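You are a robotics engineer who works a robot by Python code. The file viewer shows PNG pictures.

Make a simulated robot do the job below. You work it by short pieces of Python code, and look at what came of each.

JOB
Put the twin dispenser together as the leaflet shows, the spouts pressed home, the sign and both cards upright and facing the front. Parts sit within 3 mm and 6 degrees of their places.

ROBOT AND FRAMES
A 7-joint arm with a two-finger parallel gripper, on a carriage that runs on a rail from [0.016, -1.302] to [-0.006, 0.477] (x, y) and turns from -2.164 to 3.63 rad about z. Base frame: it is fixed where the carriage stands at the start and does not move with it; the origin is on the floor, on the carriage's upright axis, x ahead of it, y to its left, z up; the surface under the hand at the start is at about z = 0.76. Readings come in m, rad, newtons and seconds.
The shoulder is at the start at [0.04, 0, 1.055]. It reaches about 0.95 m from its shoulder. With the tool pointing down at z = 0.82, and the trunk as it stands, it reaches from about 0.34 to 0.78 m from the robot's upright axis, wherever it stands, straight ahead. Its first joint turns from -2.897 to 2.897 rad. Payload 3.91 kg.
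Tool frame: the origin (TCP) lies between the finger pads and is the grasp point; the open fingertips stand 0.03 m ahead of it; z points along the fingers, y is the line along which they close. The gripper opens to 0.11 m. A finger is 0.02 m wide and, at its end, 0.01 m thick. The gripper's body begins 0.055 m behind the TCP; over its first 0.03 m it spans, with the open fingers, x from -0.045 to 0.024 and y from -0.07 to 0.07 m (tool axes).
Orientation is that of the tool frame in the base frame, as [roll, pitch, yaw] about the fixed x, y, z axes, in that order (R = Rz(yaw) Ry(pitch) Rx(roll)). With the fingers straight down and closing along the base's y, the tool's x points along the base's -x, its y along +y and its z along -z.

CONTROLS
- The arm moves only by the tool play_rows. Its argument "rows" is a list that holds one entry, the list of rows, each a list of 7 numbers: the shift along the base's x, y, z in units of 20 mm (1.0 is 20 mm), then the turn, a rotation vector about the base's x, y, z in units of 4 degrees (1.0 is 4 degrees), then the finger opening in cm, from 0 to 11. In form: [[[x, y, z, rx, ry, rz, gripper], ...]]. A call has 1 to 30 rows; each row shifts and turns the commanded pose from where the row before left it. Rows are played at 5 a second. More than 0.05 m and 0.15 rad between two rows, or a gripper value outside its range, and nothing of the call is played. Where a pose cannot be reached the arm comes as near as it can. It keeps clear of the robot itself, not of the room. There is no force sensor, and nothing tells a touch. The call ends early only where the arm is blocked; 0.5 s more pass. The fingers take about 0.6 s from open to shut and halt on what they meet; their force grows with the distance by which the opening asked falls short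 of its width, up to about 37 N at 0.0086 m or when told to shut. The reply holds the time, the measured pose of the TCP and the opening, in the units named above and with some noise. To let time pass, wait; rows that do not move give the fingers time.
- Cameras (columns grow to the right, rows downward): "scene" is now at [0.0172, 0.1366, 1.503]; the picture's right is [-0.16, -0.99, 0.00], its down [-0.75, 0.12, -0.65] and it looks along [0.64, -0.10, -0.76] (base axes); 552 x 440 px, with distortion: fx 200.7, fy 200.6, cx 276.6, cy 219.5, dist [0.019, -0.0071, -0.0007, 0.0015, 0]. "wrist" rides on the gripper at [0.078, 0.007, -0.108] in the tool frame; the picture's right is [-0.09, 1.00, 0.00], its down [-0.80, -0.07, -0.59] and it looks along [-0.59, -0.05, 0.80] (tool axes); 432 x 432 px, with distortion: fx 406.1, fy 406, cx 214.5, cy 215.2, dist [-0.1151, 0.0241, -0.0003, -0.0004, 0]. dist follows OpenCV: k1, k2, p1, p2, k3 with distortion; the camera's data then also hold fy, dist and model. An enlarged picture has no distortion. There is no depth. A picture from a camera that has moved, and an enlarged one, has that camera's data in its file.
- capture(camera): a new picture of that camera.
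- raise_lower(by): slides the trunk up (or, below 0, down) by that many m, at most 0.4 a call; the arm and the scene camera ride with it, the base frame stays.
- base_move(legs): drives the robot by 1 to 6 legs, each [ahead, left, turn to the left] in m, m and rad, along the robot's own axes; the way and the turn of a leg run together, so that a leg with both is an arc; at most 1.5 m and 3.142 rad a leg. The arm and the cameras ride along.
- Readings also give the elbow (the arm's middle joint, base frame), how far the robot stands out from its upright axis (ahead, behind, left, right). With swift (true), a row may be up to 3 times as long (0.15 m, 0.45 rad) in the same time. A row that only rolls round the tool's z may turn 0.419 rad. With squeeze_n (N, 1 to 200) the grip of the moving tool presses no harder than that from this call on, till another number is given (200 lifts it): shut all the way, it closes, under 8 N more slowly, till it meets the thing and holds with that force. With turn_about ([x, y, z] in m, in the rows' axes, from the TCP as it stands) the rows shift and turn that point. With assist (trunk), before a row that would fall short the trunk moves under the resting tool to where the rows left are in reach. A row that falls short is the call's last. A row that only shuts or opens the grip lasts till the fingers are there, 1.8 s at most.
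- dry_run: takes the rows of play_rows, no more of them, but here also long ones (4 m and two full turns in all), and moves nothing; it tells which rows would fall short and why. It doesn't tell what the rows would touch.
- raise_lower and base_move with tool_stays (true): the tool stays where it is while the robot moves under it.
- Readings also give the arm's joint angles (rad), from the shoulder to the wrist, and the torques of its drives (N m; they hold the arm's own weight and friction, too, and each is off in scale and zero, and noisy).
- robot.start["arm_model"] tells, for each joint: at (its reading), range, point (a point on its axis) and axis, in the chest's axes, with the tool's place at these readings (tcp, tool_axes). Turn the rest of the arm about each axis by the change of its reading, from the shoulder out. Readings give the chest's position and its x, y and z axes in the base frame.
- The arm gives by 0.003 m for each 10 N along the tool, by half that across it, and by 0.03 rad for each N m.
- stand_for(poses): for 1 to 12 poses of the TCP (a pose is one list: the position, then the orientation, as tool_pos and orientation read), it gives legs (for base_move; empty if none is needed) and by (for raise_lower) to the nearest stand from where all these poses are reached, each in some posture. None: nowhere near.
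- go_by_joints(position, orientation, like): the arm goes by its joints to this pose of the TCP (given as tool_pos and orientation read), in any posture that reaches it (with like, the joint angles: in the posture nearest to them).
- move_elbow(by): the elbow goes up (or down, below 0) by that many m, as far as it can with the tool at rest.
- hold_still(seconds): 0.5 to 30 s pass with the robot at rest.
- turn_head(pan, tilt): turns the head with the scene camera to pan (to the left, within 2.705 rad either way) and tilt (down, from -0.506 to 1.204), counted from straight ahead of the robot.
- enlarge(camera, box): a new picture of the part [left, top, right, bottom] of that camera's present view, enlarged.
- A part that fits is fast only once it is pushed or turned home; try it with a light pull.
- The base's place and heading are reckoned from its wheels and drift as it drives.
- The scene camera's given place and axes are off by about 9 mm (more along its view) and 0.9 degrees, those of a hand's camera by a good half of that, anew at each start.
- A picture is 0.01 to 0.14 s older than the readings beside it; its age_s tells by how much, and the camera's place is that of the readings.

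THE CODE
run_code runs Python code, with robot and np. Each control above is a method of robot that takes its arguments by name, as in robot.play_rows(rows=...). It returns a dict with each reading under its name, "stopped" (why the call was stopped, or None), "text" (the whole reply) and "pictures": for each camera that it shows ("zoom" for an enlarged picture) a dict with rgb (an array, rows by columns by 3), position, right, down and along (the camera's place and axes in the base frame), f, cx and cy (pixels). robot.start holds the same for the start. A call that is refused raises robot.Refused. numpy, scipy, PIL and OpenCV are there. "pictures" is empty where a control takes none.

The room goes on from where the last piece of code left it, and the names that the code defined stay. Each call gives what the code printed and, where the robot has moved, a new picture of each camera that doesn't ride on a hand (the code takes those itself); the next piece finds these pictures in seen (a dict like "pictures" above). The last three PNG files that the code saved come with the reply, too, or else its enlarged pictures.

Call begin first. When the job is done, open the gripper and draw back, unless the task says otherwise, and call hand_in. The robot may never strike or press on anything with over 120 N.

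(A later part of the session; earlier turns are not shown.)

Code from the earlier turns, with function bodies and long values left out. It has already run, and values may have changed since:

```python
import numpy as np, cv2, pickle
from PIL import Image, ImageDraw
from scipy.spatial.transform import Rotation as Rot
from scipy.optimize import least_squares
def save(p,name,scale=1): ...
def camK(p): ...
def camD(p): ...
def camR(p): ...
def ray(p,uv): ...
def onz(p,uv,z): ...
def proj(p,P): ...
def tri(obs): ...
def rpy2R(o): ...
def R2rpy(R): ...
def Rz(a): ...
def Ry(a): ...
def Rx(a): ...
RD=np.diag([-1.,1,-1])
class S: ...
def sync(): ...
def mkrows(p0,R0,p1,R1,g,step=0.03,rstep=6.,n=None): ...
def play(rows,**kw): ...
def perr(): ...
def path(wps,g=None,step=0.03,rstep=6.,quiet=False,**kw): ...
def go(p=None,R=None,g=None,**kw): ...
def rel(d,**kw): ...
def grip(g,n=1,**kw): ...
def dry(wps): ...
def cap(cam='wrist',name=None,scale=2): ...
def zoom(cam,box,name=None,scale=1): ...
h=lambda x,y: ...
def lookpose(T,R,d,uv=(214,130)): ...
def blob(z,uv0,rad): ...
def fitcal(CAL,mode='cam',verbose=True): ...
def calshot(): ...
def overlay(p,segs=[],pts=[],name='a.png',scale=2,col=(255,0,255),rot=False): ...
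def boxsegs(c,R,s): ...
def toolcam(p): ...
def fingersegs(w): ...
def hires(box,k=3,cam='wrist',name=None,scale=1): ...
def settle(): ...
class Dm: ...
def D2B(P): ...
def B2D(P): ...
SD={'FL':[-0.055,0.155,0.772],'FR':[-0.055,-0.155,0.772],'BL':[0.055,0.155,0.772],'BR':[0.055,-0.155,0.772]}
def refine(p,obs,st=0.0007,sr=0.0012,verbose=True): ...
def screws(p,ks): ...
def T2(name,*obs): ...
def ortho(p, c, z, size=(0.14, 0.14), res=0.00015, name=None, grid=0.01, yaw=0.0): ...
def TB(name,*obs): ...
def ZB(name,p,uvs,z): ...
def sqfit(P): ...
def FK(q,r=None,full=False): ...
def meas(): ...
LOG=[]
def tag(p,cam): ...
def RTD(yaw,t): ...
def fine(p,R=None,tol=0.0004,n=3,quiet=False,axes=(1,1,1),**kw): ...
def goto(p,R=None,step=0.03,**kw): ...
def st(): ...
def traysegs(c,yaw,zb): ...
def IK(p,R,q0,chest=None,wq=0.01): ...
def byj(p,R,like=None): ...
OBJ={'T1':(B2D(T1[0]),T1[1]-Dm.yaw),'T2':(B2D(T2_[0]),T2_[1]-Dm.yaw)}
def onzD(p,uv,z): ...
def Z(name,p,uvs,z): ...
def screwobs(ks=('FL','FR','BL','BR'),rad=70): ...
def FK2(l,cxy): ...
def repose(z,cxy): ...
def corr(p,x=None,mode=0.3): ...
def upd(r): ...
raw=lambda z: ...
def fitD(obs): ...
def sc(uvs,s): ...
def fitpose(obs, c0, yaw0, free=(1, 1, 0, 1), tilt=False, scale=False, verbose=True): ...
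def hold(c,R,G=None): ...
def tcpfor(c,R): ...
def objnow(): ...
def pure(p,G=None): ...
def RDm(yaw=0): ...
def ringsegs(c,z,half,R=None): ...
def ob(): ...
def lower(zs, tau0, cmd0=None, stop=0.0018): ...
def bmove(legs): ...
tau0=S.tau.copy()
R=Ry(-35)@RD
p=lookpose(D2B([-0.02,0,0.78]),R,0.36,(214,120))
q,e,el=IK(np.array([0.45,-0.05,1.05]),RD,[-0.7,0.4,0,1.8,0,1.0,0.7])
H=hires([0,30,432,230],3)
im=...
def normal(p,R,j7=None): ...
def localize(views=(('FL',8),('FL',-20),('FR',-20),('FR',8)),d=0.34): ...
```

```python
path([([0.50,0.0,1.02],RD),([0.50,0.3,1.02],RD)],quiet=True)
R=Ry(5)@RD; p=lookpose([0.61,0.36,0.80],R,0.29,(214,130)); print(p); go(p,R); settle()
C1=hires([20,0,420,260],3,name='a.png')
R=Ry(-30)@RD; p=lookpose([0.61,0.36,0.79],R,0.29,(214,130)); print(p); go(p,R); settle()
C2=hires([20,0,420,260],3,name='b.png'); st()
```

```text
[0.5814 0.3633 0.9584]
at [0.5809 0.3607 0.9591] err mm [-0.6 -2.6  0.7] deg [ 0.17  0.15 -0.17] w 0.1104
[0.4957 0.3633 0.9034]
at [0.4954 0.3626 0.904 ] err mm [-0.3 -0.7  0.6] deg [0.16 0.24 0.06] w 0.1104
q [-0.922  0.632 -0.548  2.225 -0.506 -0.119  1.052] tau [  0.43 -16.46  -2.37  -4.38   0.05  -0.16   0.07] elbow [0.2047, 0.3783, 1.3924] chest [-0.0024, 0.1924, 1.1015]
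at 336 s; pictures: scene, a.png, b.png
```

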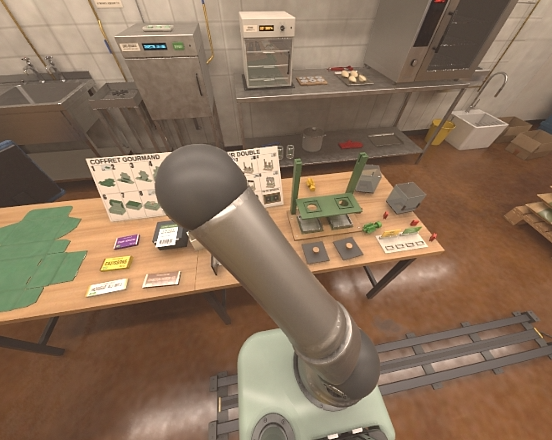

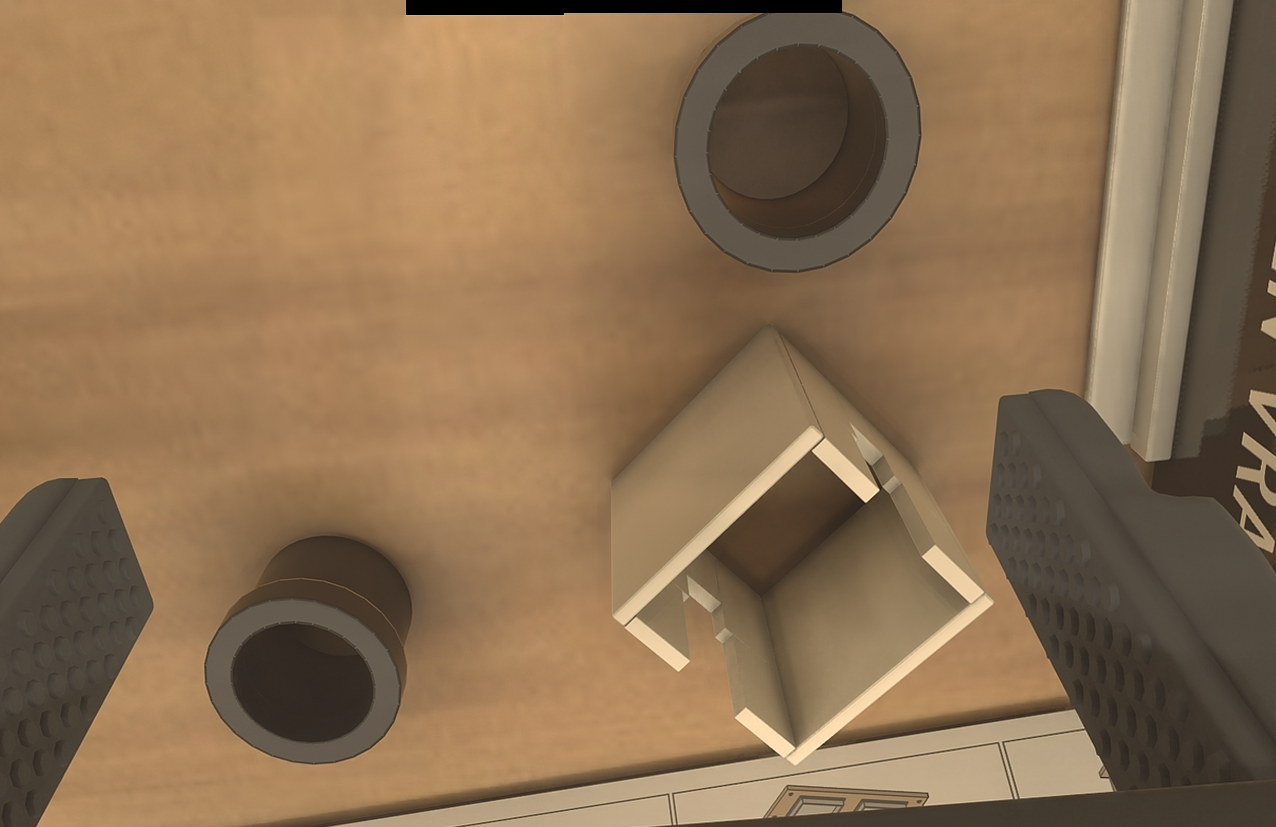

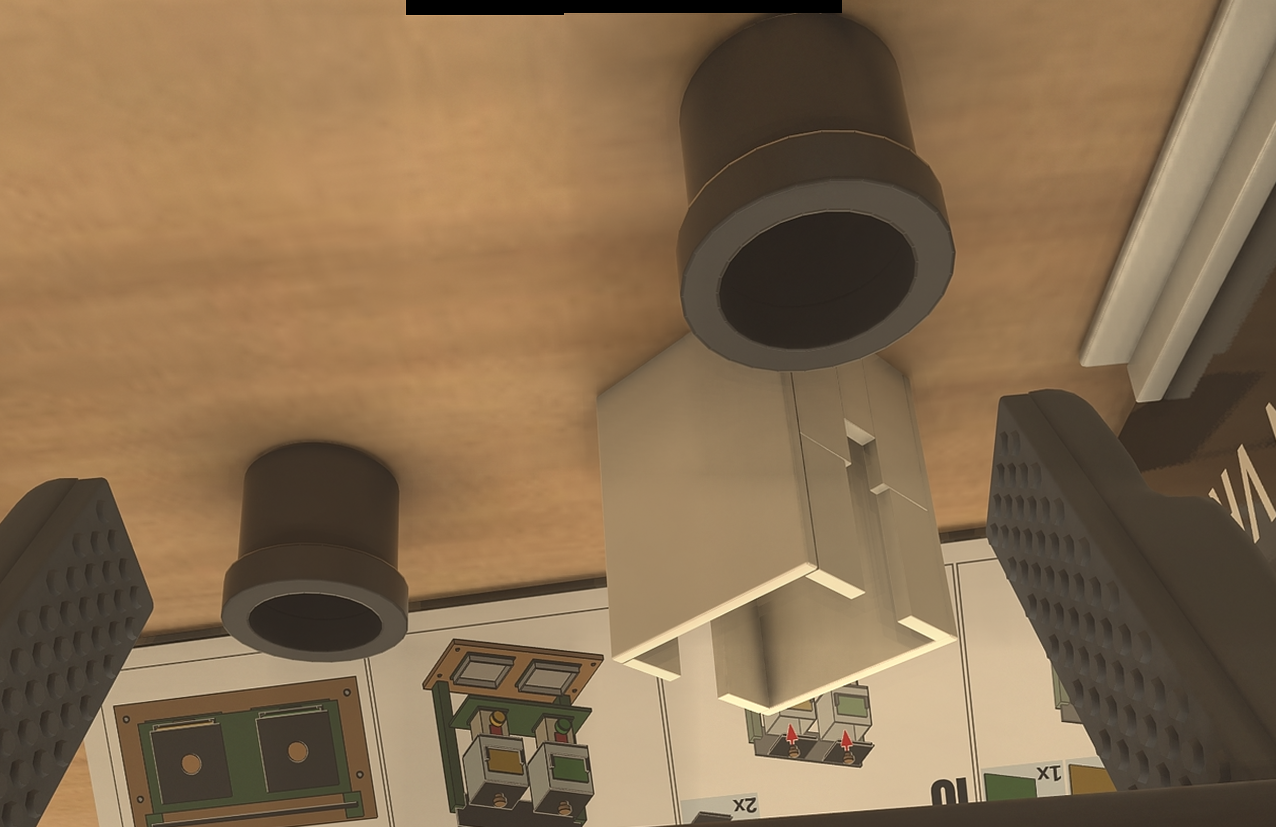

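```python
from scipy.ndimage import map_coordinates, gaussian_filter
def circ(c,r,R=np.eye(3),a0=0,a1=360,n=48):
    a=np.radians(np.linspace(a0,a1,n,endpoint=(a1-a0)<360)); P=np.c_[np.cos(a),np.sin(a),0*a]; T=np.c_[-np.sin(a),np.cos(a),0*a]
    return np.array(c)+r*P@R.T,T@R.T
def seg(a,b,n=12,m=0.08):
    a=np.array(a,float);b=np.array(b,float); t=np.linspace(m,1-m,n)[:,None]; return a+t*(b-a),np.tile((b-a)/np.linalg.norm(b-a),(n,1))
def cat(L): return np.vstack([l[0] for l in L]),np.vstack([l[1] for l in L])
def edgefit(pics,model,x0,rads=(10,5,3),prior=None,thr=1.5,verbose=True,show=None,scale=1):
    x=np.array(x0,float); G=[gaussian_filter(p['rgb'].astype(float),(0.8,0.8,0)) for p in pics]
    for rad in rads:
        M=model(x); data=[]
        for p,g,(P,T) in zip(pics,G,M):
            u=proj(p,P); t=proj(p,P+T*1e-4)-u; t/=np.linalg.norm(t,axis=1,keepdims=True); n=np.c_[-t[:,1],t[:,0]]
            s=np.arange(-rad-1,rad+1.01,0.25); prof=0
            for k in(-2,-1,0,1,2):
                Q=u[:,None]+n[:,None]*s[None,:,None]+t[:,None]*k
                prof=prof+np.stack([map_coordinates(g[...,c],[Q[...,1],Q[...,0]],order=1) for c in range(3)],-1)/5
            d=np.linalg.norm(prof[:,8:]-prof[:,:-8],axis=-1)/2; ss=s[4:-4]
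            i=np.argmax(d*(1-0.3*(ss/rad)**2),1); mag=d[np.arange(len(i)),i]
            hh,ww=g.shape[:2]; ok=(mag>thr)&(i>0)&(i<len(ss)-1)&(u[:,0]>rad+3)&(u[:,0]<ww-rad-3)&(u[:,1]>rad+3)&(u[:,1]<hh-rad-3)
            data.append((u+n*ss[i][:,None],n,ok,np.linalg.norm(P-p['position'],axis=1)/p['f']*1000))
        def res(x):
            r=[(((proj(p,P)-e)*n).sum(1)*k)[ok] for p,(P,T),(e,n,ok,k) in zip(pics,model(x),data)]
            return np.r_[np.concatenate(r),(x-x0)/np.array(prior)*0.3 if prior is not None else []]
        s=least_squares(res,x,loss='cauchy',f_scale=0.15,x_scale='jac'); x=s.x
    nr=len(s.fun)-(len(x) if prior is not None else 0)
    if verbose: print('fit',np.round(x,5),'n',nr,'med mm',round(np.median(np.abs(s.fun[:nr])),3),'inl',round(np.mean(np.abs(s.fun[:nr])<0.3),2))
    if show:
        ims=[]
        for p,(P,T) in zip(pics,model(x)):
            u=proj(p,P); lo=np.maximum(u.min(0)-30,0).astype(int); hi=np.minimum(u.max(0)+30,p['rgb'].shape[1::-1]).astype(int)
            im=Image.fromarray(p['rgb'][lo[1]:hi[1],lo[0]:hi[0]]); im=im.resize((int(im.width*scale),int(im.height*scale)),Image.LANCZOS); d=ImageDraw.Draw(im)
            for q in (u-lo+0.5)*scale-0.5: d.ellipse([q[0]-1,q[1]-1,q[0]+1,q[1]+1],fill=(255,0,255))
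            ims.append(im)
        hcat(ims).save(show)
    return x
def hcat(ims):
    ims=[Image.fromarray(i) if isinstance(i,np.ndarray) else i for i in ims]
    o=Image.new('RGB',(sum(i.width for i in ims),max(i.height for i in ims))); x=0
    for i in ims: o.paste(i,(x,0)); x+=i.width
    return o
def spoutmodel(x):
    c=x[:3]; m=cat([circ(c,x[3]),circ(c,x[4])]); m2=cat([m,circ(c-[0,0,x[5]],x[3],a0=140,a1=220,n=14),circ([c[0],c[1],0.7605],x[6],a0=130,a1=230,n=14)])
    return [m,m2]
SP=[]
for u1,u2,n in (((797,141),(817,279),'a.png'),((303,681),(315,622),'b.png')):
    X=TB('sp',(C1,u1),(C2,u2)); SP.append(edgefit([C1,C2],spoutmodel,[*X,0.024,0.0175,0.01,0.022],show=n,scale=1.5))
HP=[TB('H2 '+n,(C1,u),(C2,v)) for n,u,v in (('a',(815,425),(812,562)),('b',(994,602),(957,640)),('c',(796,765),(769,715)),('d',(612,616),(612,659)))]
sqfit(np.array(HP))
for n,u,v in (('slot top outer1',(880,490),(866,593)),('slot top outer2',(935,545),(911,617)),('slot inner1',(867,502),(850,599)),('bottom d',(611,484),(597,397)),('shoulder',(898,482),(888,488)),('seat',(881,456),(875,439))): TB(n,(C1,u),(C2,v))
```

```text
sp [554.8 409.  804.5] [[-0.2, 0.0], [0.2, -0.0]]
fit [0.5552 0.4087 0.8056 0.0248 0.0181 0.0114 0.0211] n 201 med mm 0.113 inl 0.87
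sp [671.  280.1 805.4] [[0.2, -0.0], [-0.2, 0.0]]
fit [0.6722 0.2797 0.8052 0.025  0.018  0.0113 0.0224] n 218 med mm 0.087 inl 0.85
H2 a [603.5 407.6 836.8] [[0.7, -0.1], [-0.7, 0.0]]
H2 b [647.6 446.2 837.5] [[-0.3, 0.0], [0.3, 0.0]]
H2 c [687.3 402.3 837.2] [[0.4, -0.0], [-0.4, 0.0]]
H2 d [643.  362.5 837.1] [[0.4, -0.0], [-0.3, 0.0]]
centre [645.3 404.6 837.1] yaw 41.6 sides [58.5 59.2 59.6 59.9]
slot top outer1 [618.7 420.8 837.4] [[0.1, -0.0], [-0.1, 0.0]]
slot top outer2 [632.4 432.7 837.6] [[0.1, -0.0], [-0.1, -0.0]]
slot inner1 [621.2 417.8 837.4] [[-1.4, 0.2], [1.3, -0.0]]
bottom d [643.6 362.8 759.4] [[0.7, -0.0], [-0.7, 0.1]]
shoulder [632.2 432.3 802.6] [[1.1, -0.2], [-1.1, 0.0]]
seat [630.6 430.8 789.3] [[1.2, -0.2], [-1.2, 0.0]]
at 336 s; pictures: a.png, b.png
```

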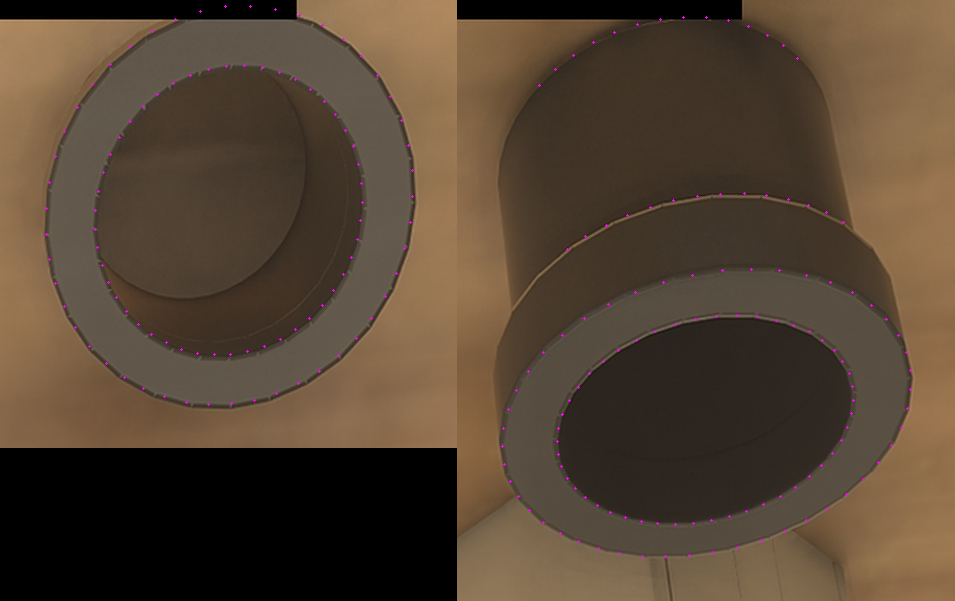

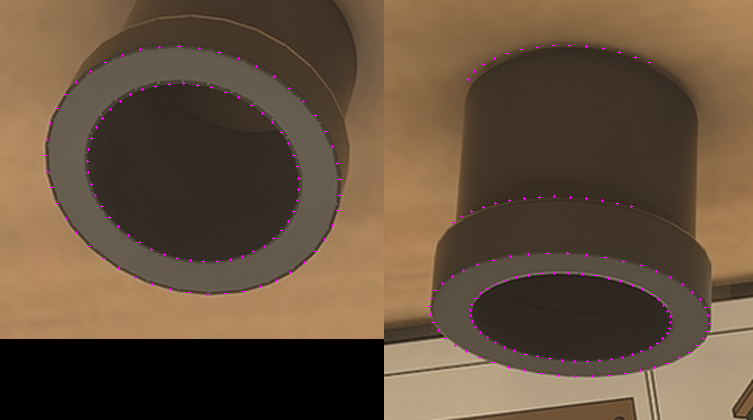

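```python
OBJ['H2']=(B2D(np.mean(HP,0)),41.6-Dm.yaw); OBJ['S1']=B2D(SP[0][:3]); OBJ['S2']=B2D(SP[1][:3])
X=SP[0][:3]
grip(0.075); normal([0.53,0.38,1.0],RD)
pg=X+[0,0,0.022]
goto(pg+[0,0,0.035],RD)
H=hires([100,40,330,260],3)
x=edgefit([H],lambda x:[cat([circ([x[0],x[1],X[2]],0.025),circ([x[0],x[1],X[2]],0.018)])],X[:2],show='a.png'); print(X,S.p)
```

```text
grip 0.0753
byj [ 0.9 -0.3  0.1] [ 0.05 -0.02  0.06]
q [-0.354  0.541  0.012  1.731 -0.007  0.869  0.368] tau [  0.31 -19.03   0.61  -6.66  -0.02  -0.03   0.12] elbow [0.2479, 0.2719, 1.41] chest [-0.0025, 0.1925, 1.1018]
fine err [0.79 0.22 0.14] [ 0.01 -0.03  0.13] cmd off [-0.3  0.3  0.1] w 0.0753
fit [0.5552 0.4079] n 94 med mm 0.085 inl 0.78
[0.5552 0.4087 0.8056] [0.556  0.409  0.8627]
at 342 s; pictures: scene, a.png
```

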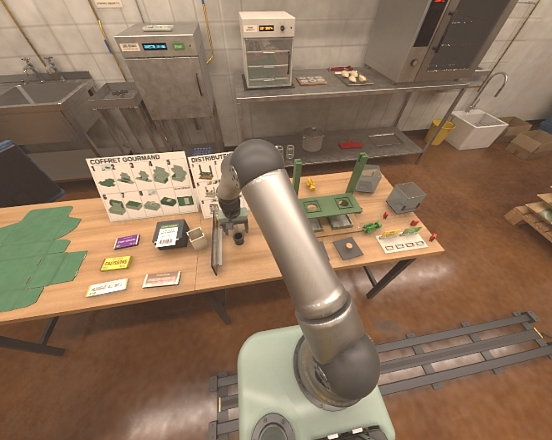

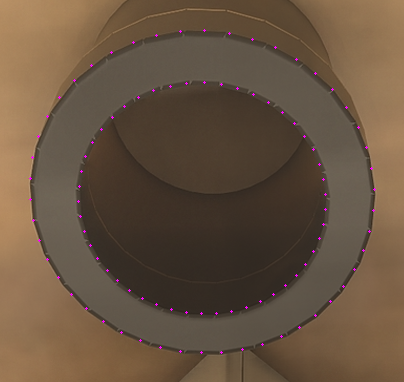

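```python
pg=np.r_[x,X[2]+0.0215]
goto(pg,RD,step=0.01); grip(0.0,squeeze_n=30); settle(); G0=(S.p.copy(),S.R.copy())
H0=hires([100,40,330,260],3)
rel([0,0,0.03],step=0.01); settle(); print(S.w)
H=hires([100,40,330,260],3)
def sp_inhand(x):
    R=Rot.from_rotvec([x[3],x[4],0]).as_matrix(); c=x[:3]
    return [cat([circ(c,0.025,R,-70,70,24),circ(c,0.025,R,110,250,24),circ(c,0.018,R),circ(c-R@[0,0,0.0115],0.025,R,135,225,14),circ(c-R@[0,0,0.046],0.018,R,-40,40,0)])]
x0=edgefit([pure(H0)],sp_inhand,[*pg[:2],X[2],0,0],prior=[.003,.003,.003,.001,.001],show='a.png',scale=1.3)
x1=edgefit([pure(H,G0)],sp_inhand,x0,prior=[.003,.003,.003,.001,.001],show='b.png',scale=1.3); print(G0[0])
```

```text
fine err [1.04 0.75 0.81] [ 0.02 -0.02  0.09] cmd off [0.3 0.5 0.6] w 0.0753
grip 0.0492
at [0.5565 0.4101 0.8584] err mm [1.  1.7 0.7] deg [ 0.04 -0.02  0.12] w 0.0492
0.0492
fit [ 0.5548  0.4085  0.8059 -0.     -0.0001] n 104 med mm 0.089 inl 0.77
fit [ 0.5552  0.4084  0.8054 -0.0001 -0.0001] n 100 med mm 0.099 inl 0.83
[0.5563 0.4087 0.828 ]
at 348 s; pictures: scene, a.png, b.png
```

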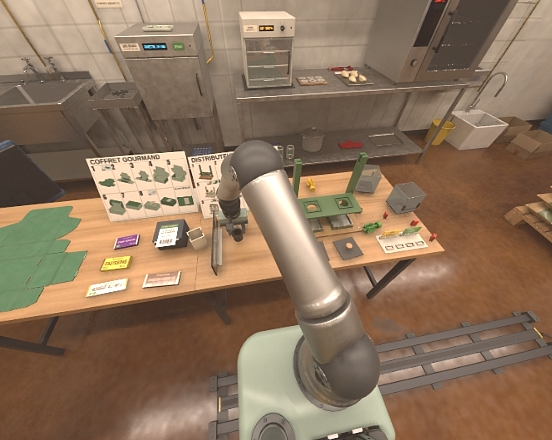

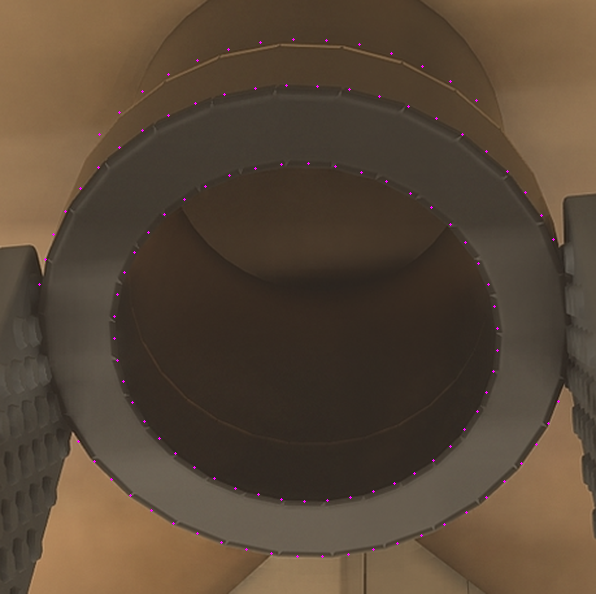

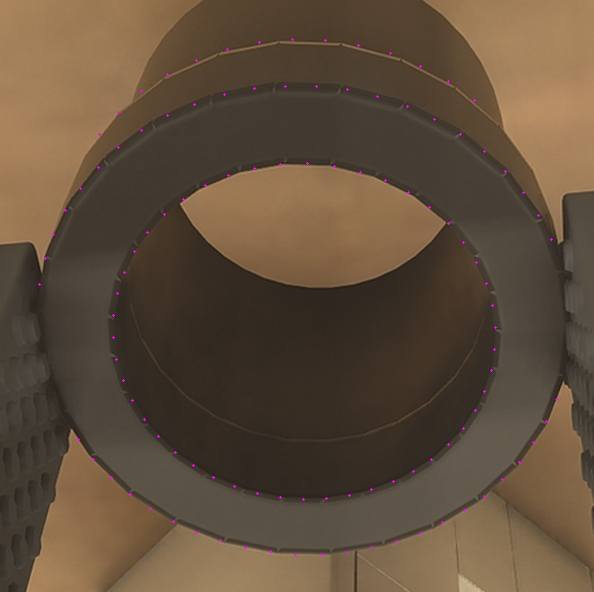

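```python
hold(x1[:3]-[0,0,0.046],np.eye(3),G0)
SEAT={'L':np.array([0.0147,0.075,0.8835]),'R':np.array([0.0147,-0.075,0.8835])}
def cur_tcp(c,yaw=0):
    Rt=RDm(yaw)@RD; return np.array(c)-Rt@S.To,Rt
S.Ro=(RD).T@np.eye(3)@Rot.from_matrix(G0[1]@RD.T).inv().as_matrix()
path([([0.53,0.40,0.99],RD),([0.55,0.1,0.99],RD),tcpfor(D2B(SEAT['L']+[0,0,0.03]),np.eye(3))]); settle(); st()
H=hires([40,0,400,250],3); Hp=pure(H)
def seatsegs(c):
    return ringsegs(c,0.8893,(0.0344,0.0344))+ringsegs(c,0.8893,(0.0304,0.0304))
def csegs(c,r,R=np.eye(3)):
    P=circ(c,r,R,n=36)[0]; return [(P[i],P[i-1]) for i in range(36)]
c,Ro=objnow()
overlay(Hp,seatsegs(SEAT['L'])+csegs(D2B(SEAT['L']),0.0223)+csegs(c,0.022)+csegs(c,0.018),name='a.png',scale=1);
```

```text
in hand [ 1.1 -0.3 68.5]
at [0.6112 0.0595 0.9824] err mm [ 0.  -1.3  1. ] deg [ 0.04  0.11 -0.06] w 0.0492
q [ 0.199  0.705 -0.04   1.492  0.033  0.946 -0.251] tau [  0.23 -22.91   0.31  -7.28  -0.01   0.08   0.11] elbow [0.3083, 0.1346, 1.3665] chest [-0.0024, 0.1924, 1.1018]
at 353 s; pictures: scene, a.png
```

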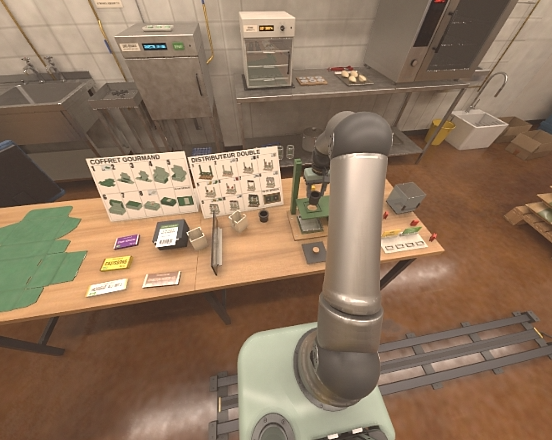

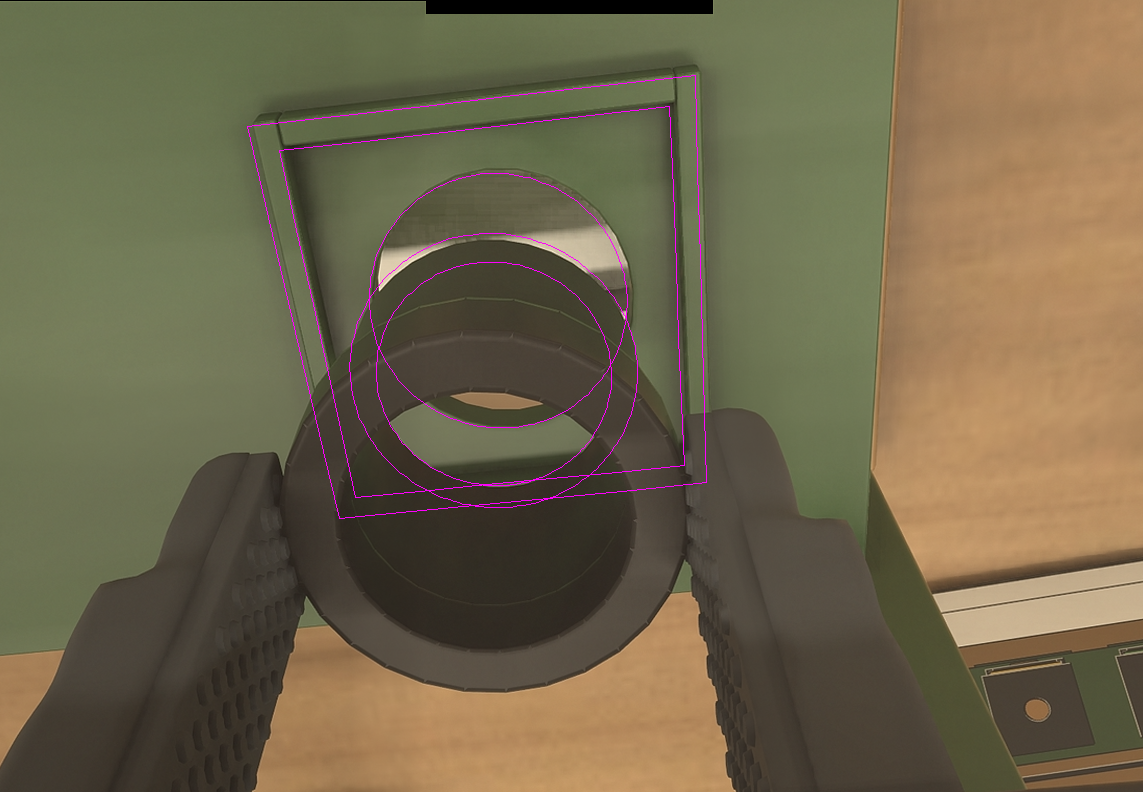

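```python
zs=D2B(SEAT['L'])[2]
def holem(x): return [cat([circ([x[0],x[1],zs],x[2],a0=110,a1=250,n=30),circ([x[0],x[1],zs],x[2],a0=-22,a1=25,n=10)])]
xh=edgefit([Hp],holem,[*D2B(SEAT['L'])[:2],0.0223],rads=(8,4,3),show='a.png',scale=2); print(B2D([*xh[:2],zs]))
def botm(x): return [cat([circ([x[0],x[1],c[2]],x[2],a0=125,a1=235,n=30),circ([x[0],x[1],c[2]],x[3],a0=-55,a1=55,n=30)])]
xb=edgefit([Hp],botm,[*c[:2],0.0217,0.018],rads=(8,4,3),show='b.png',scale=2); print(c)
```

```text
fit [0.6096 0.0612 0.0226] n 39 med mm 0.061 inl 0.95
[0.0141 0.0757 0.8835]
fit [0.6112 0.0604 0.022  0.0174] n 60 med mm 0.039 inl 0.97
[0.6104 0.0604 0.9134]
at 353 s; pictures: a.png, b.png
```

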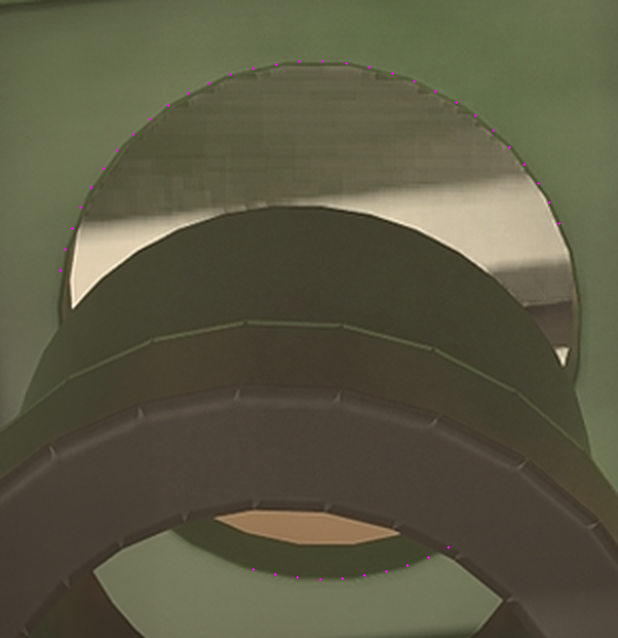

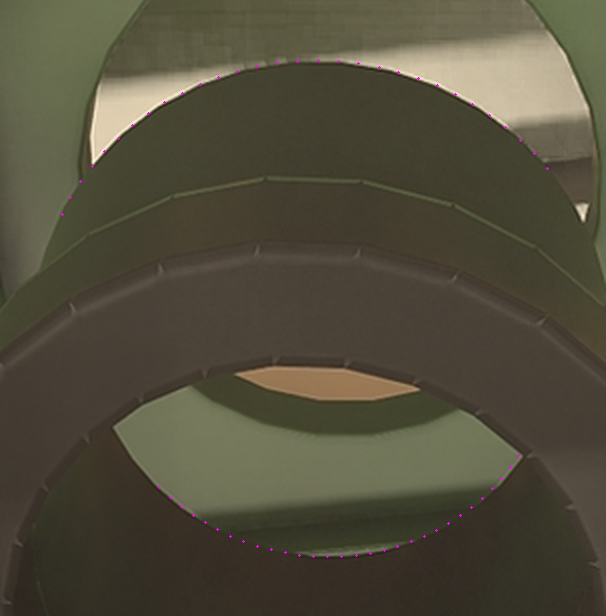

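```python
Q=np.array([l['joint angles'] for l in LOG])
for j in range(7):
    ds=np.linspace(0.0012,0.004,28001); u=np.unique(Q[:,j]); a=np.abs(np.exp(2j*np.pi*u[None]/ds[:,None]).mean(1)); print(j,len(u),ds[a.argmax()],a.max())
hold(np.array([xb[0],xb[1],c[2]]),np.eye(3),(H['tp'],H['tR']))
hole=np.array([xh[0],xh[1],zs])
p,R=tcpfor(hole+[0,0,0.004],np.eye(3)); go(p,R,step=0.008)
for i in range(5):
    settle(); print(np.round((objnow()[0]-hole)*1000,2),S.q)
```

```text
0 149 0.0017453999999999998 0.5440164574544749
1 150 0.0023417 0.5609930372192957
2 138 0.0023416 0.5438896072887868
3 145 0.0023418 0.5346411076974218
4 149 0.0023417 0.5678828750583015
5 156 0.002342 0.5374887991664696
6 153 0.0023418 0.5685649028700248
in hand [ 0.3 -0.3 68.5]
at [0.6106 0.0614 0.9558] err mm [ 0.7 -0.1  0.4] deg [-0.03  0.06  0.06] w 0.0492
[ 0.64 -0.14  4.06] [ 0.199  0.74  -0.038  1.511  0.033  0.892 -0.251]
[ 1.1  -0.24  4.36] [ 0.199  0.74  -0.038  1.51   0.033  0.892 -0.251]
[ 1.1  -0.24  4.36] [ 0.199  0.74  -0.038  1.51   0.033  0.892 -0.251]
[ 1.1  -0.24  4.36] [ 0.199  0.74  -0.038  1.51   0.033  0.892 -0.251]
[ 1.1  -0.24  4.36] [ 0.199  0.74  -0.038  1.51   0.033  0.892 -0.251]
at 357 s; pictures: scene
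```

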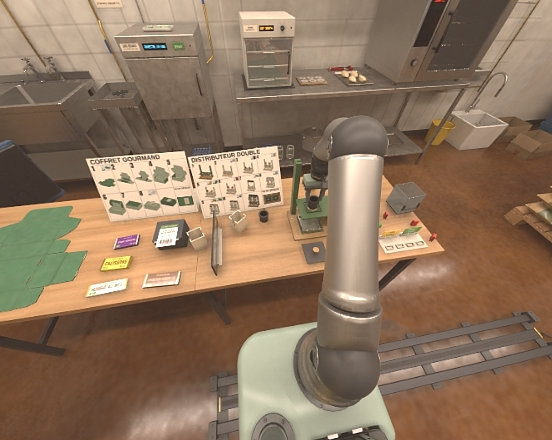

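```python
QS=np.radians(0.1)
def FK2(l,cxy):
    rr={'chest axes':l['chest axes'],'chest position':[cxy[0],cxy[1],1.0552-l['trunk travel left (down, up)'][0]-0.5]}
    p,R=FK(np.round(np.array(l['joint angles'])/QS)*QS,rr); return p,Rot.from_matrix(R).as_matrix()
def seatm(z):
    def m(x):
        R=Rz(x[2]); c=np.array([x[0],x[1],z+0.0058]); P=lambda a,b:c+R@[a,b,0]; o=0.0344; i=0.0304
        return [cat([seg(P(-i,-i),P(-i,i)),seg(P(-o,-o),P(0.0,-o)),seg(P(-i,-i),P(0.0,-i)),seg(P(-o,o),P(0.0,o)),seg(P(-i,i),P(0.0,i)),circ([x[0],x[1],z],0.0226,a0=135,a1=225,n=16)])]
    return m
def spout_off(hole,name=None):
    H=pure(hires([90,0,330,130],3))
    x=edgefit([H],seatm(hole[2]),[hole[0],hole[1],Dm.yaw],rads=(7,4,2.5),show=name,scale=1.5,verbose=False)
    e=x[:2]-objnow()[0][:2]; print('offset mm',np.round(e*1000,2),'h',round((objnow()[0][2]-hole[2])*1000,1),'seat',np.round(x,4)); return e
rel([-0.0008,0,-0.0015],quiet=True); settle()
e=spout_off(hole,'a.png')
```

```text
offset mm [ 0.11 -0.09] h 3.9 seat [0.6098 0.0609 1.0309]
at 358 s; pictures: scene, a.png
```

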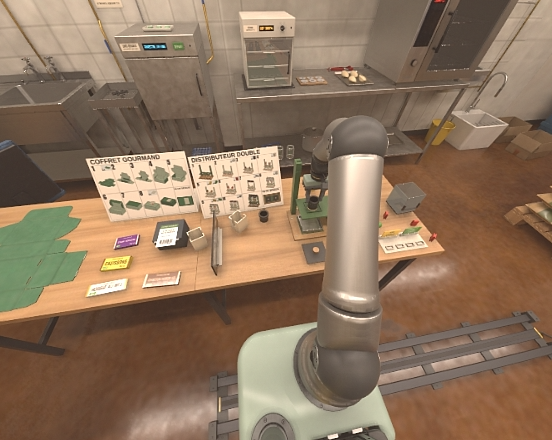

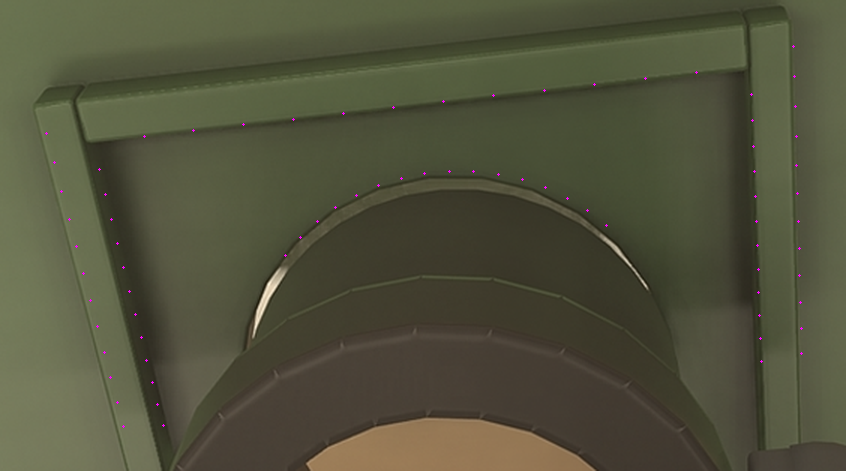

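```python
H=pure(hires([90,0,330,130],3))
def holem2(x): return [circ([x[0],x[1],zs],0.0226,a0=112,a1=248,n=40)]
xh2=edgefit([H],holem2,hole[:2]+[0.0004,-0.0003],rads=(4,3),show='a.png',scale=2); print((xh2-objnow()[0][:2])*1000)
def sqm(x):
    R=Rz(x[2]); c=np.array([x[0],x[1],zs+0.0058]); P=lambda a,b:c+R@[a,b,0]; o=x[3]; i=x[4]
    return [cat([seg(P(-i,-i),P(-i,i)),seg(P(-o,-o),P(0.0,-o)),seg(P(-i,-i),P(0.0,-i)),seg(P(-o,o),P(0.0,o)),seg(P(-i,i),P(0.0,i))])]
xs=edgefit([H],sqm,[hole[0],hole[1]-0.0005,0.7,0.035,0.031],rads=(4,3),show='b.png',scale=1.5); print((xs[:2]-objnow()[0][:2])*1000)
```

```text
fit [0.6105 0.0604] n 40 med mm 0.042 inl 0.95
[ 0.7537 -0.6058]
numpy/_core/fromnumeric.py:3860: RuntimeWarning: Mean of empty slice.
  return _methods._mean(a, axis=axis, dtype=dtype,
numpy/_core/_methods.py:144: RuntimeWarning: invalid value encountered in scalar divide
  ret = ret.dtype.type(ret / rcount)
fit [0.496  0.0591 0.7347 0.0347 0.031 ] n 0 med mm nan inl nan
Traceback (most recent call last):
  File "code60", line 8, in <module>
    xs=edgefit([H],sqm,[hole[0],hole[1]-0.0005,0.7,0.035,0.031],rads=(4,3),show='b.png',scale=1.5); print((xs[:2]-objnow()[0][:2])*1000)
  File "code53", line 33, in edgefit
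    im=Image.fromarray(p['rgb'][lo[1]:hi[1],lo[0]:hi[0]]); im=im.resize((int(im.width*scale),int(im.height*scale)),Image.LANCZOS); d=ImageDraw.Draw(im)
                                                              ~~~~~~~~~^^^^^^^^^^^^^^^^^^^^^^^^^^^^^^^^^^^^^^^^^^^^^^^^^^^^^^^^^^
ValueError: height and width must be > 0
at 358 s; pictures: a.png
```

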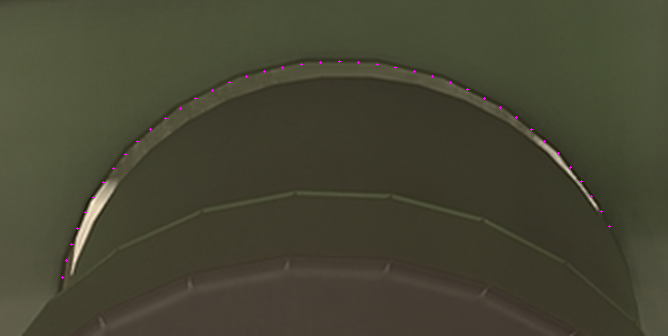

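```python
hole[:2]=objnow()[0][:2]+[0.0005,-0.0005]
rel([0.0005,-0.0005,-0.002],quiet=True); settle(); tau0=S.tau.copy(); print(np.round((objnow()[0]-hole)*1000,2))
lower([0.8835,0.882,0.880,0.877],tau0); print(np.round((objnow()[0]-hole)*1000,2))
H=hires([90,0,330,130],3,name='a.png',scale=1.5)
```

```text
[0.09 0.34 0.84]
want 883.5 obj [ 14.6  75.3 882.8] lag -0.7 rot [-0.07  0.04  0.05] dtau [-0.   0.2  0.2 -0.   0.  -0.  -0. ]
want 882.0 obj [ 13.8  74.8 880.7] lag -1.3 rot [-0.    0.02 -0.02] dtau [ 0.   0.4  0.1  0.   0.   0.  -0. ]
want 880.0 obj [ 14.   74.7 878.7] lag -1.3 rot [-0.01  0.02 -0.02] dtau [-0.   0.1  0.2 -0.1 -0.   0.  -0. ]
want 877.0 obj [ 13.8  74.7 876.1] lag -0.9 rot [-0.02  0.02 -0.02] dtau [-0.   0.1 -0.   0.1  0.   0.  -0. ]
[-0.95 -0.33 -7.41]
at 363 s; pictures: scene, a.png
```

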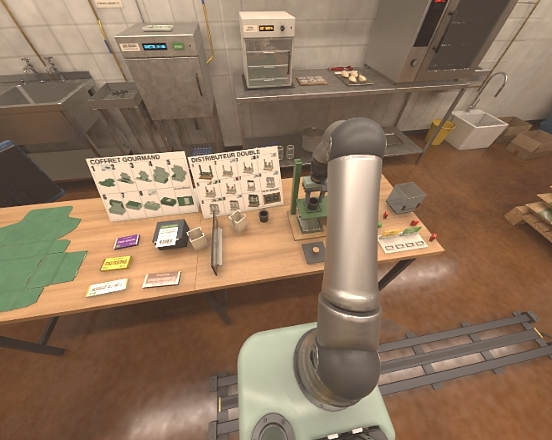

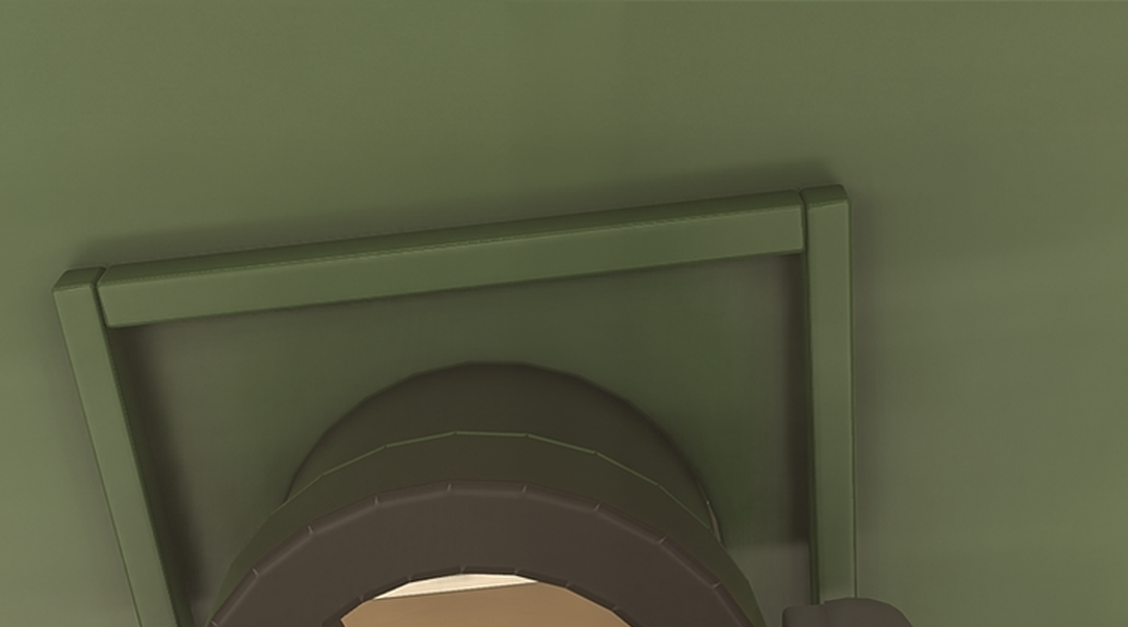

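```python
rel([0.0005,0,0],quiet=True)
lower([0.871,0.866,0.862,0.859,0.857,0.855,0.8535],tau0,stop=0.0025)
H=hires([90,0,330,160],3,name='a.png',scale=1.5)
```

```text
want 871.0 obj [ 14.5  74.4 871.5] lag 0.5 rot [-0.05  0.03 -0.02] dtau [ 0.1  0.4  0.  -0.1  0.  -0.1 -0. ]
want 866.0 obj [ 14.4  74.3 866.9] lag 0.9 rot [-0.07  0.03 -0.02] dtau [ 0.1 -0.1  0.1 -0.1 -0.  -0.  -0. ]
want 862.0 obj [ 15.1  74.  862.8] lag 0.8 rot [-0.11 -0.06 -0.02] dtau [ 0.  -0.1 -0.1  0.2  0.  -0.  -0. ]
want 859.0 obj [ 14.6  75.1 859.2] lag 0.2 rot [-0.04  0.03  0.05] dtau [-0.1 -0.1  0.1  0.1 -0.   0.  -0. ]
want 857.0 obj [ 14.7  75.1 857.1] lag 0.1 rot [-0.05  0.03  0.05] dtau [-0.1  0.1  0.2  0.3  0.   0.   0. ]
want 855.0 obj [ 14.4  75.1 854.5] lag -0.5 rot [-0.06  0.03  0.05] dtau [-0.  -0.2  0.2  0.3  0.  -0.   0. ]
want 853.5 obj [ 14.4  75.  853.5] lag 0.0 rot [-0.06  0.04  0.05] dtau [-0.1 -0.   0.1  0.3  0.  -0.  -0. ]
at 370 s; pictures: scene, a.png
```

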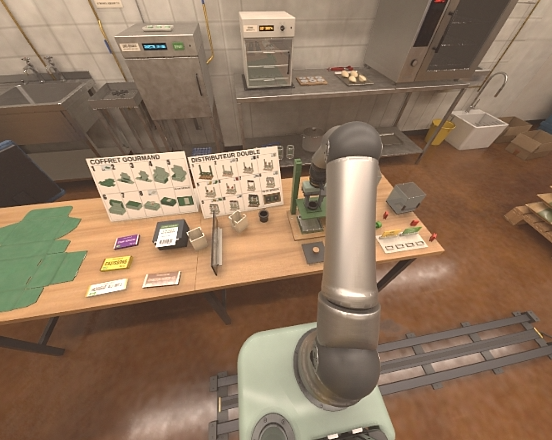

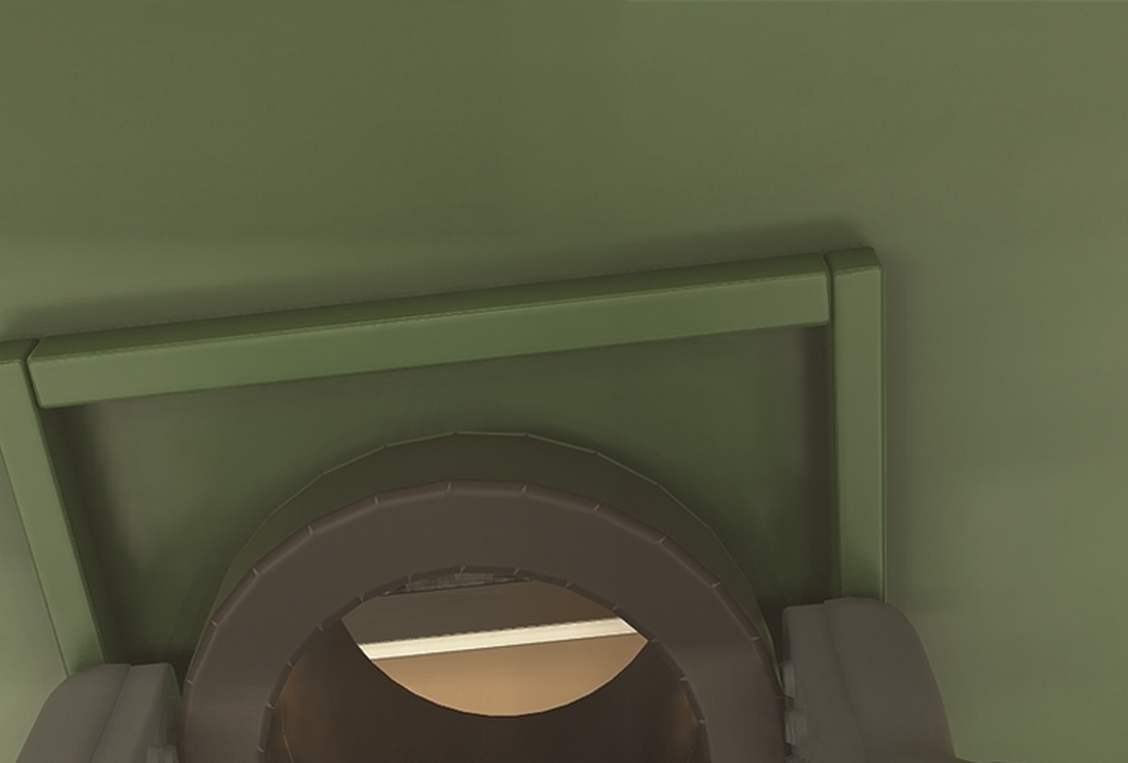

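```python
hole[:2]=objnow()[0][:2]; seatL=hole.copy()
grip(0.062,squeeze_n=200); rel([0,0,0.02],step=0.01); settle()
def spouttop(hole,name='a.png'):
    H=pure(hires([70,20,360,250],3))
    def m(x):
        R=Rot.from_rotvec([x[3],x[4],0]).as_matrix(); return [cat([circ(x[:3],0.0248,R),circ(x[:3],0.0180,R)])]
    x=edgefit([H],m,[*hole[:2],hole[2]+0.014,0,0],rads=(14,8,4,2.5),prior=[.001,.001,.004,.01,.01],show=name,scale=1.5); print('top over shelf',(x[2]-hole[2])*1000,(x[:2]-hole[:2])*1000); return H
H=spouttop(hole); save(H,'b.png')
```

```text
grip 0.0621
at [0.6101 0.0601 0.9415] err mm [-0.  -1.  -0.5] deg [-0.11  0.05 -0.05] w 0.0621
fit [ 0.6085  0.0597  0.896  -0.0004  0.0117] n 89 med mm 0.108 inl 0.98
top over shelf 13.13286835641514 [-1.4293 -0.8687]
at 372 s; pictures: scene, a.png, b.png
```

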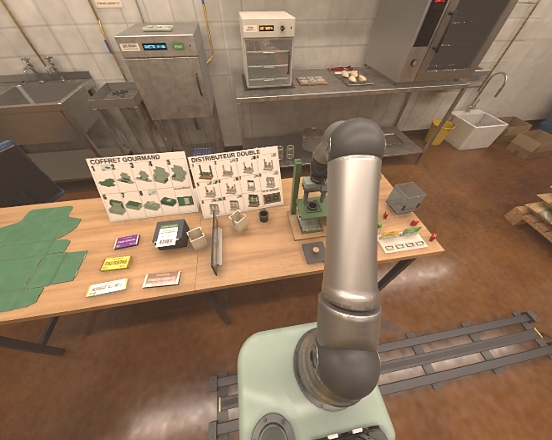

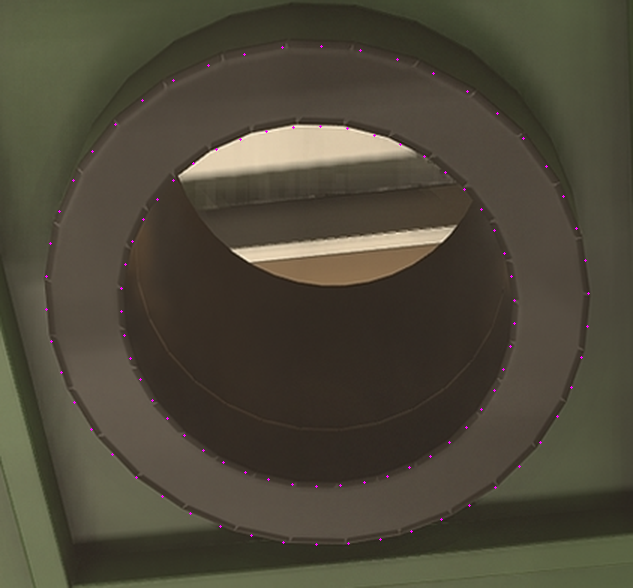

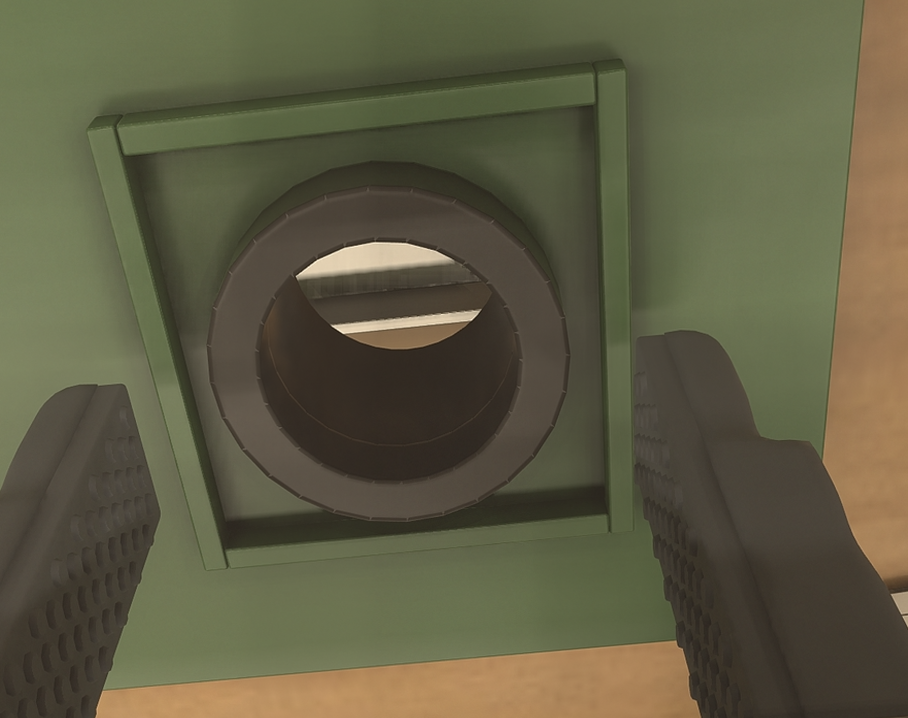

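```python
def force(tau0):
    p,R,J=FK(S.q,S.r,True); A=np.array([np.r_[np.cross(a,p-o),a] for o,a in J])
    W=np.diag([1,1,1,1,3,3,3.]); lam=np.diag([0.01,0.01,0.01,3,3,3.])
    F=np.linalg.lstsq(np.vstack([W@A,lam]),np.r_[W@-(S.tau-tau0),np.zeros(6)],rcond=None)[0]; return F[:3]
def press(ztop,fmax=35,dz=0.0015,n=14):
    tau0=S.tau.copy()
    for i in range(n):
        r=upd(robot.play_rows(rows=[[[0,0,-dz/0.02,0,0,0,S.g*100]]])); S.cp=S.cp-[0,0,dz]
        F=force(tau0); print('tip over ref',round((S.p[2]-0.03-ztop)*1000,1),'cmd',round((S.cp[2]-0.03-ztop)*1000,1),'xy',np.round(perr()[0][:2],1),'F',np.round(F,1),r['stopped'])
        if r['stopped']: sync(); break
        if F[2]>fmax: break
    return tau0
grip(0.033); goto(np.r_[hole[:2],hole[2]+0.016+0.03],RD,step=0.006)
tau0=press(hole[2],fmax=30)
```

```text
grip 0.0333
fine err [-0.28  0.59 -0.72] [0.02 0.06 0.08] cmd off [0.1 1.2 0.7] w 0.0333
tip over ref 15.2 cmd 15.2 xy [-0.4 -0.6] F [-0.1  0.2 -0. ] None
tip over ref 13.1 cmd 13.7 xy [-0.4 -0.6] F [-0.   0.2  0.3] None
tip over ref 13.3 cmd 12.2 xy [ 0.  -0.7] F [-0.7 -0.2  2.9] None
tip over ref 13.4 cmd 10.7 xy [ 0.1 -0.8] F [-1.8 -1.4  8. ] None
tip over ref 13.6 cmd 9.2 xy [ 0.9 -0.9] F [-4.8 -0.9 10. ] None
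tip over ref 13.1 cmd 7.7 xy [ 0.6 -0.8] F [-3.3 -1.  14.5] None
tip over ref 12.8 cmd 6.2 xy [ 0.7 -0.8] F [-5.9 -0.3 16. ] None
tip over ref 12.5 cmd 4.7 xy [ 0.8 -0.8] F [-7.2 -0.4 20.9] None
tip over ref 13.5 cmd 3.2 xy [ 1.4 -1. ] F [-4.1 -0.9 21.6] None
tip over ref 13.6 cmd 1.7 xy [ 1.8 -1.1] F [-5.8 -0.4 26.8] None
tip over ref 12.7 cmd 0.2 xy [ 1.2 -0.9] F [-5.8  1.6 28.9] None
tip over ref 12.8 cmd -1.3 xy [ 1.2 -0.9] F [-6.5 -0.3 30.7] None
at 380 s; pictures: scene
```

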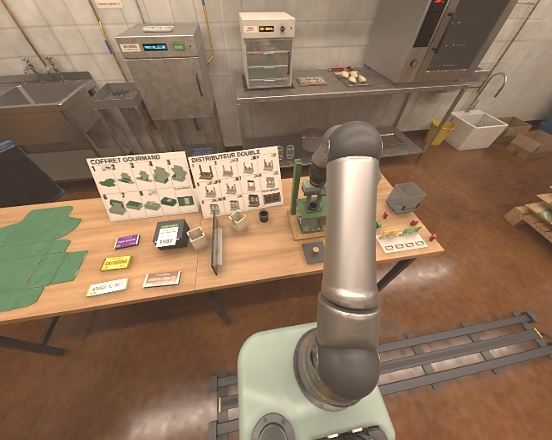

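```python
go(np.r_[hole[:2],hole[2]+0.022+0.03],step=0.005); settle()
grip(0.062); goto(np.r_[hole[:2],hole[2]+0.0085+0.03],RD,step=0.005)
grip(0.0,squeeze_n=5); settle(); print(S.w); tau0=S.tau.copy(); z0=S.p[2]
Ha=pure(hires([90,0,330,160],3))
for i in range(4):
    rel([0,0,0.0015],quiet=True); print('rise',round((S.p[2]-z0)*1000,1),'cmd',round((S.cp[2]-z0)*1000,1),np.round(force(tau0),1),S.w)
Hb=pure(hires([90,0,330,160],3)); hcat([Ha['rgb'],Hb['rgb']]).save('a.png')
```

```text
at [0.6104 0.0598 0.9357] err mm [ 0.5 -0.8  0.8] deg [-0.04 -0.02  0.15] w 0.0333
grip 0.0621
fine err [-0.44  0.42 -0.42] [ 0.04 -0.05  0.15] cmd off [-1.1  0.9 -0.9] w 0.0621
grip 0.0503
0.0503
rise -0.1 cmd 1.1 [ 0.5 -1.7 -3.1] 0.0503
rise 2.0 cmd 2.6 [-0.4 -1.1 -0.3] 0.0503
rise 3.1 cmd 4.1 [ 0.2 -0.5 -1.3] 0.0503
rise 4.1 cmd 5.6 [ 0.2 -0.4 -1.4] 0.0503
at 390 s; pictures: scene, a.png
```

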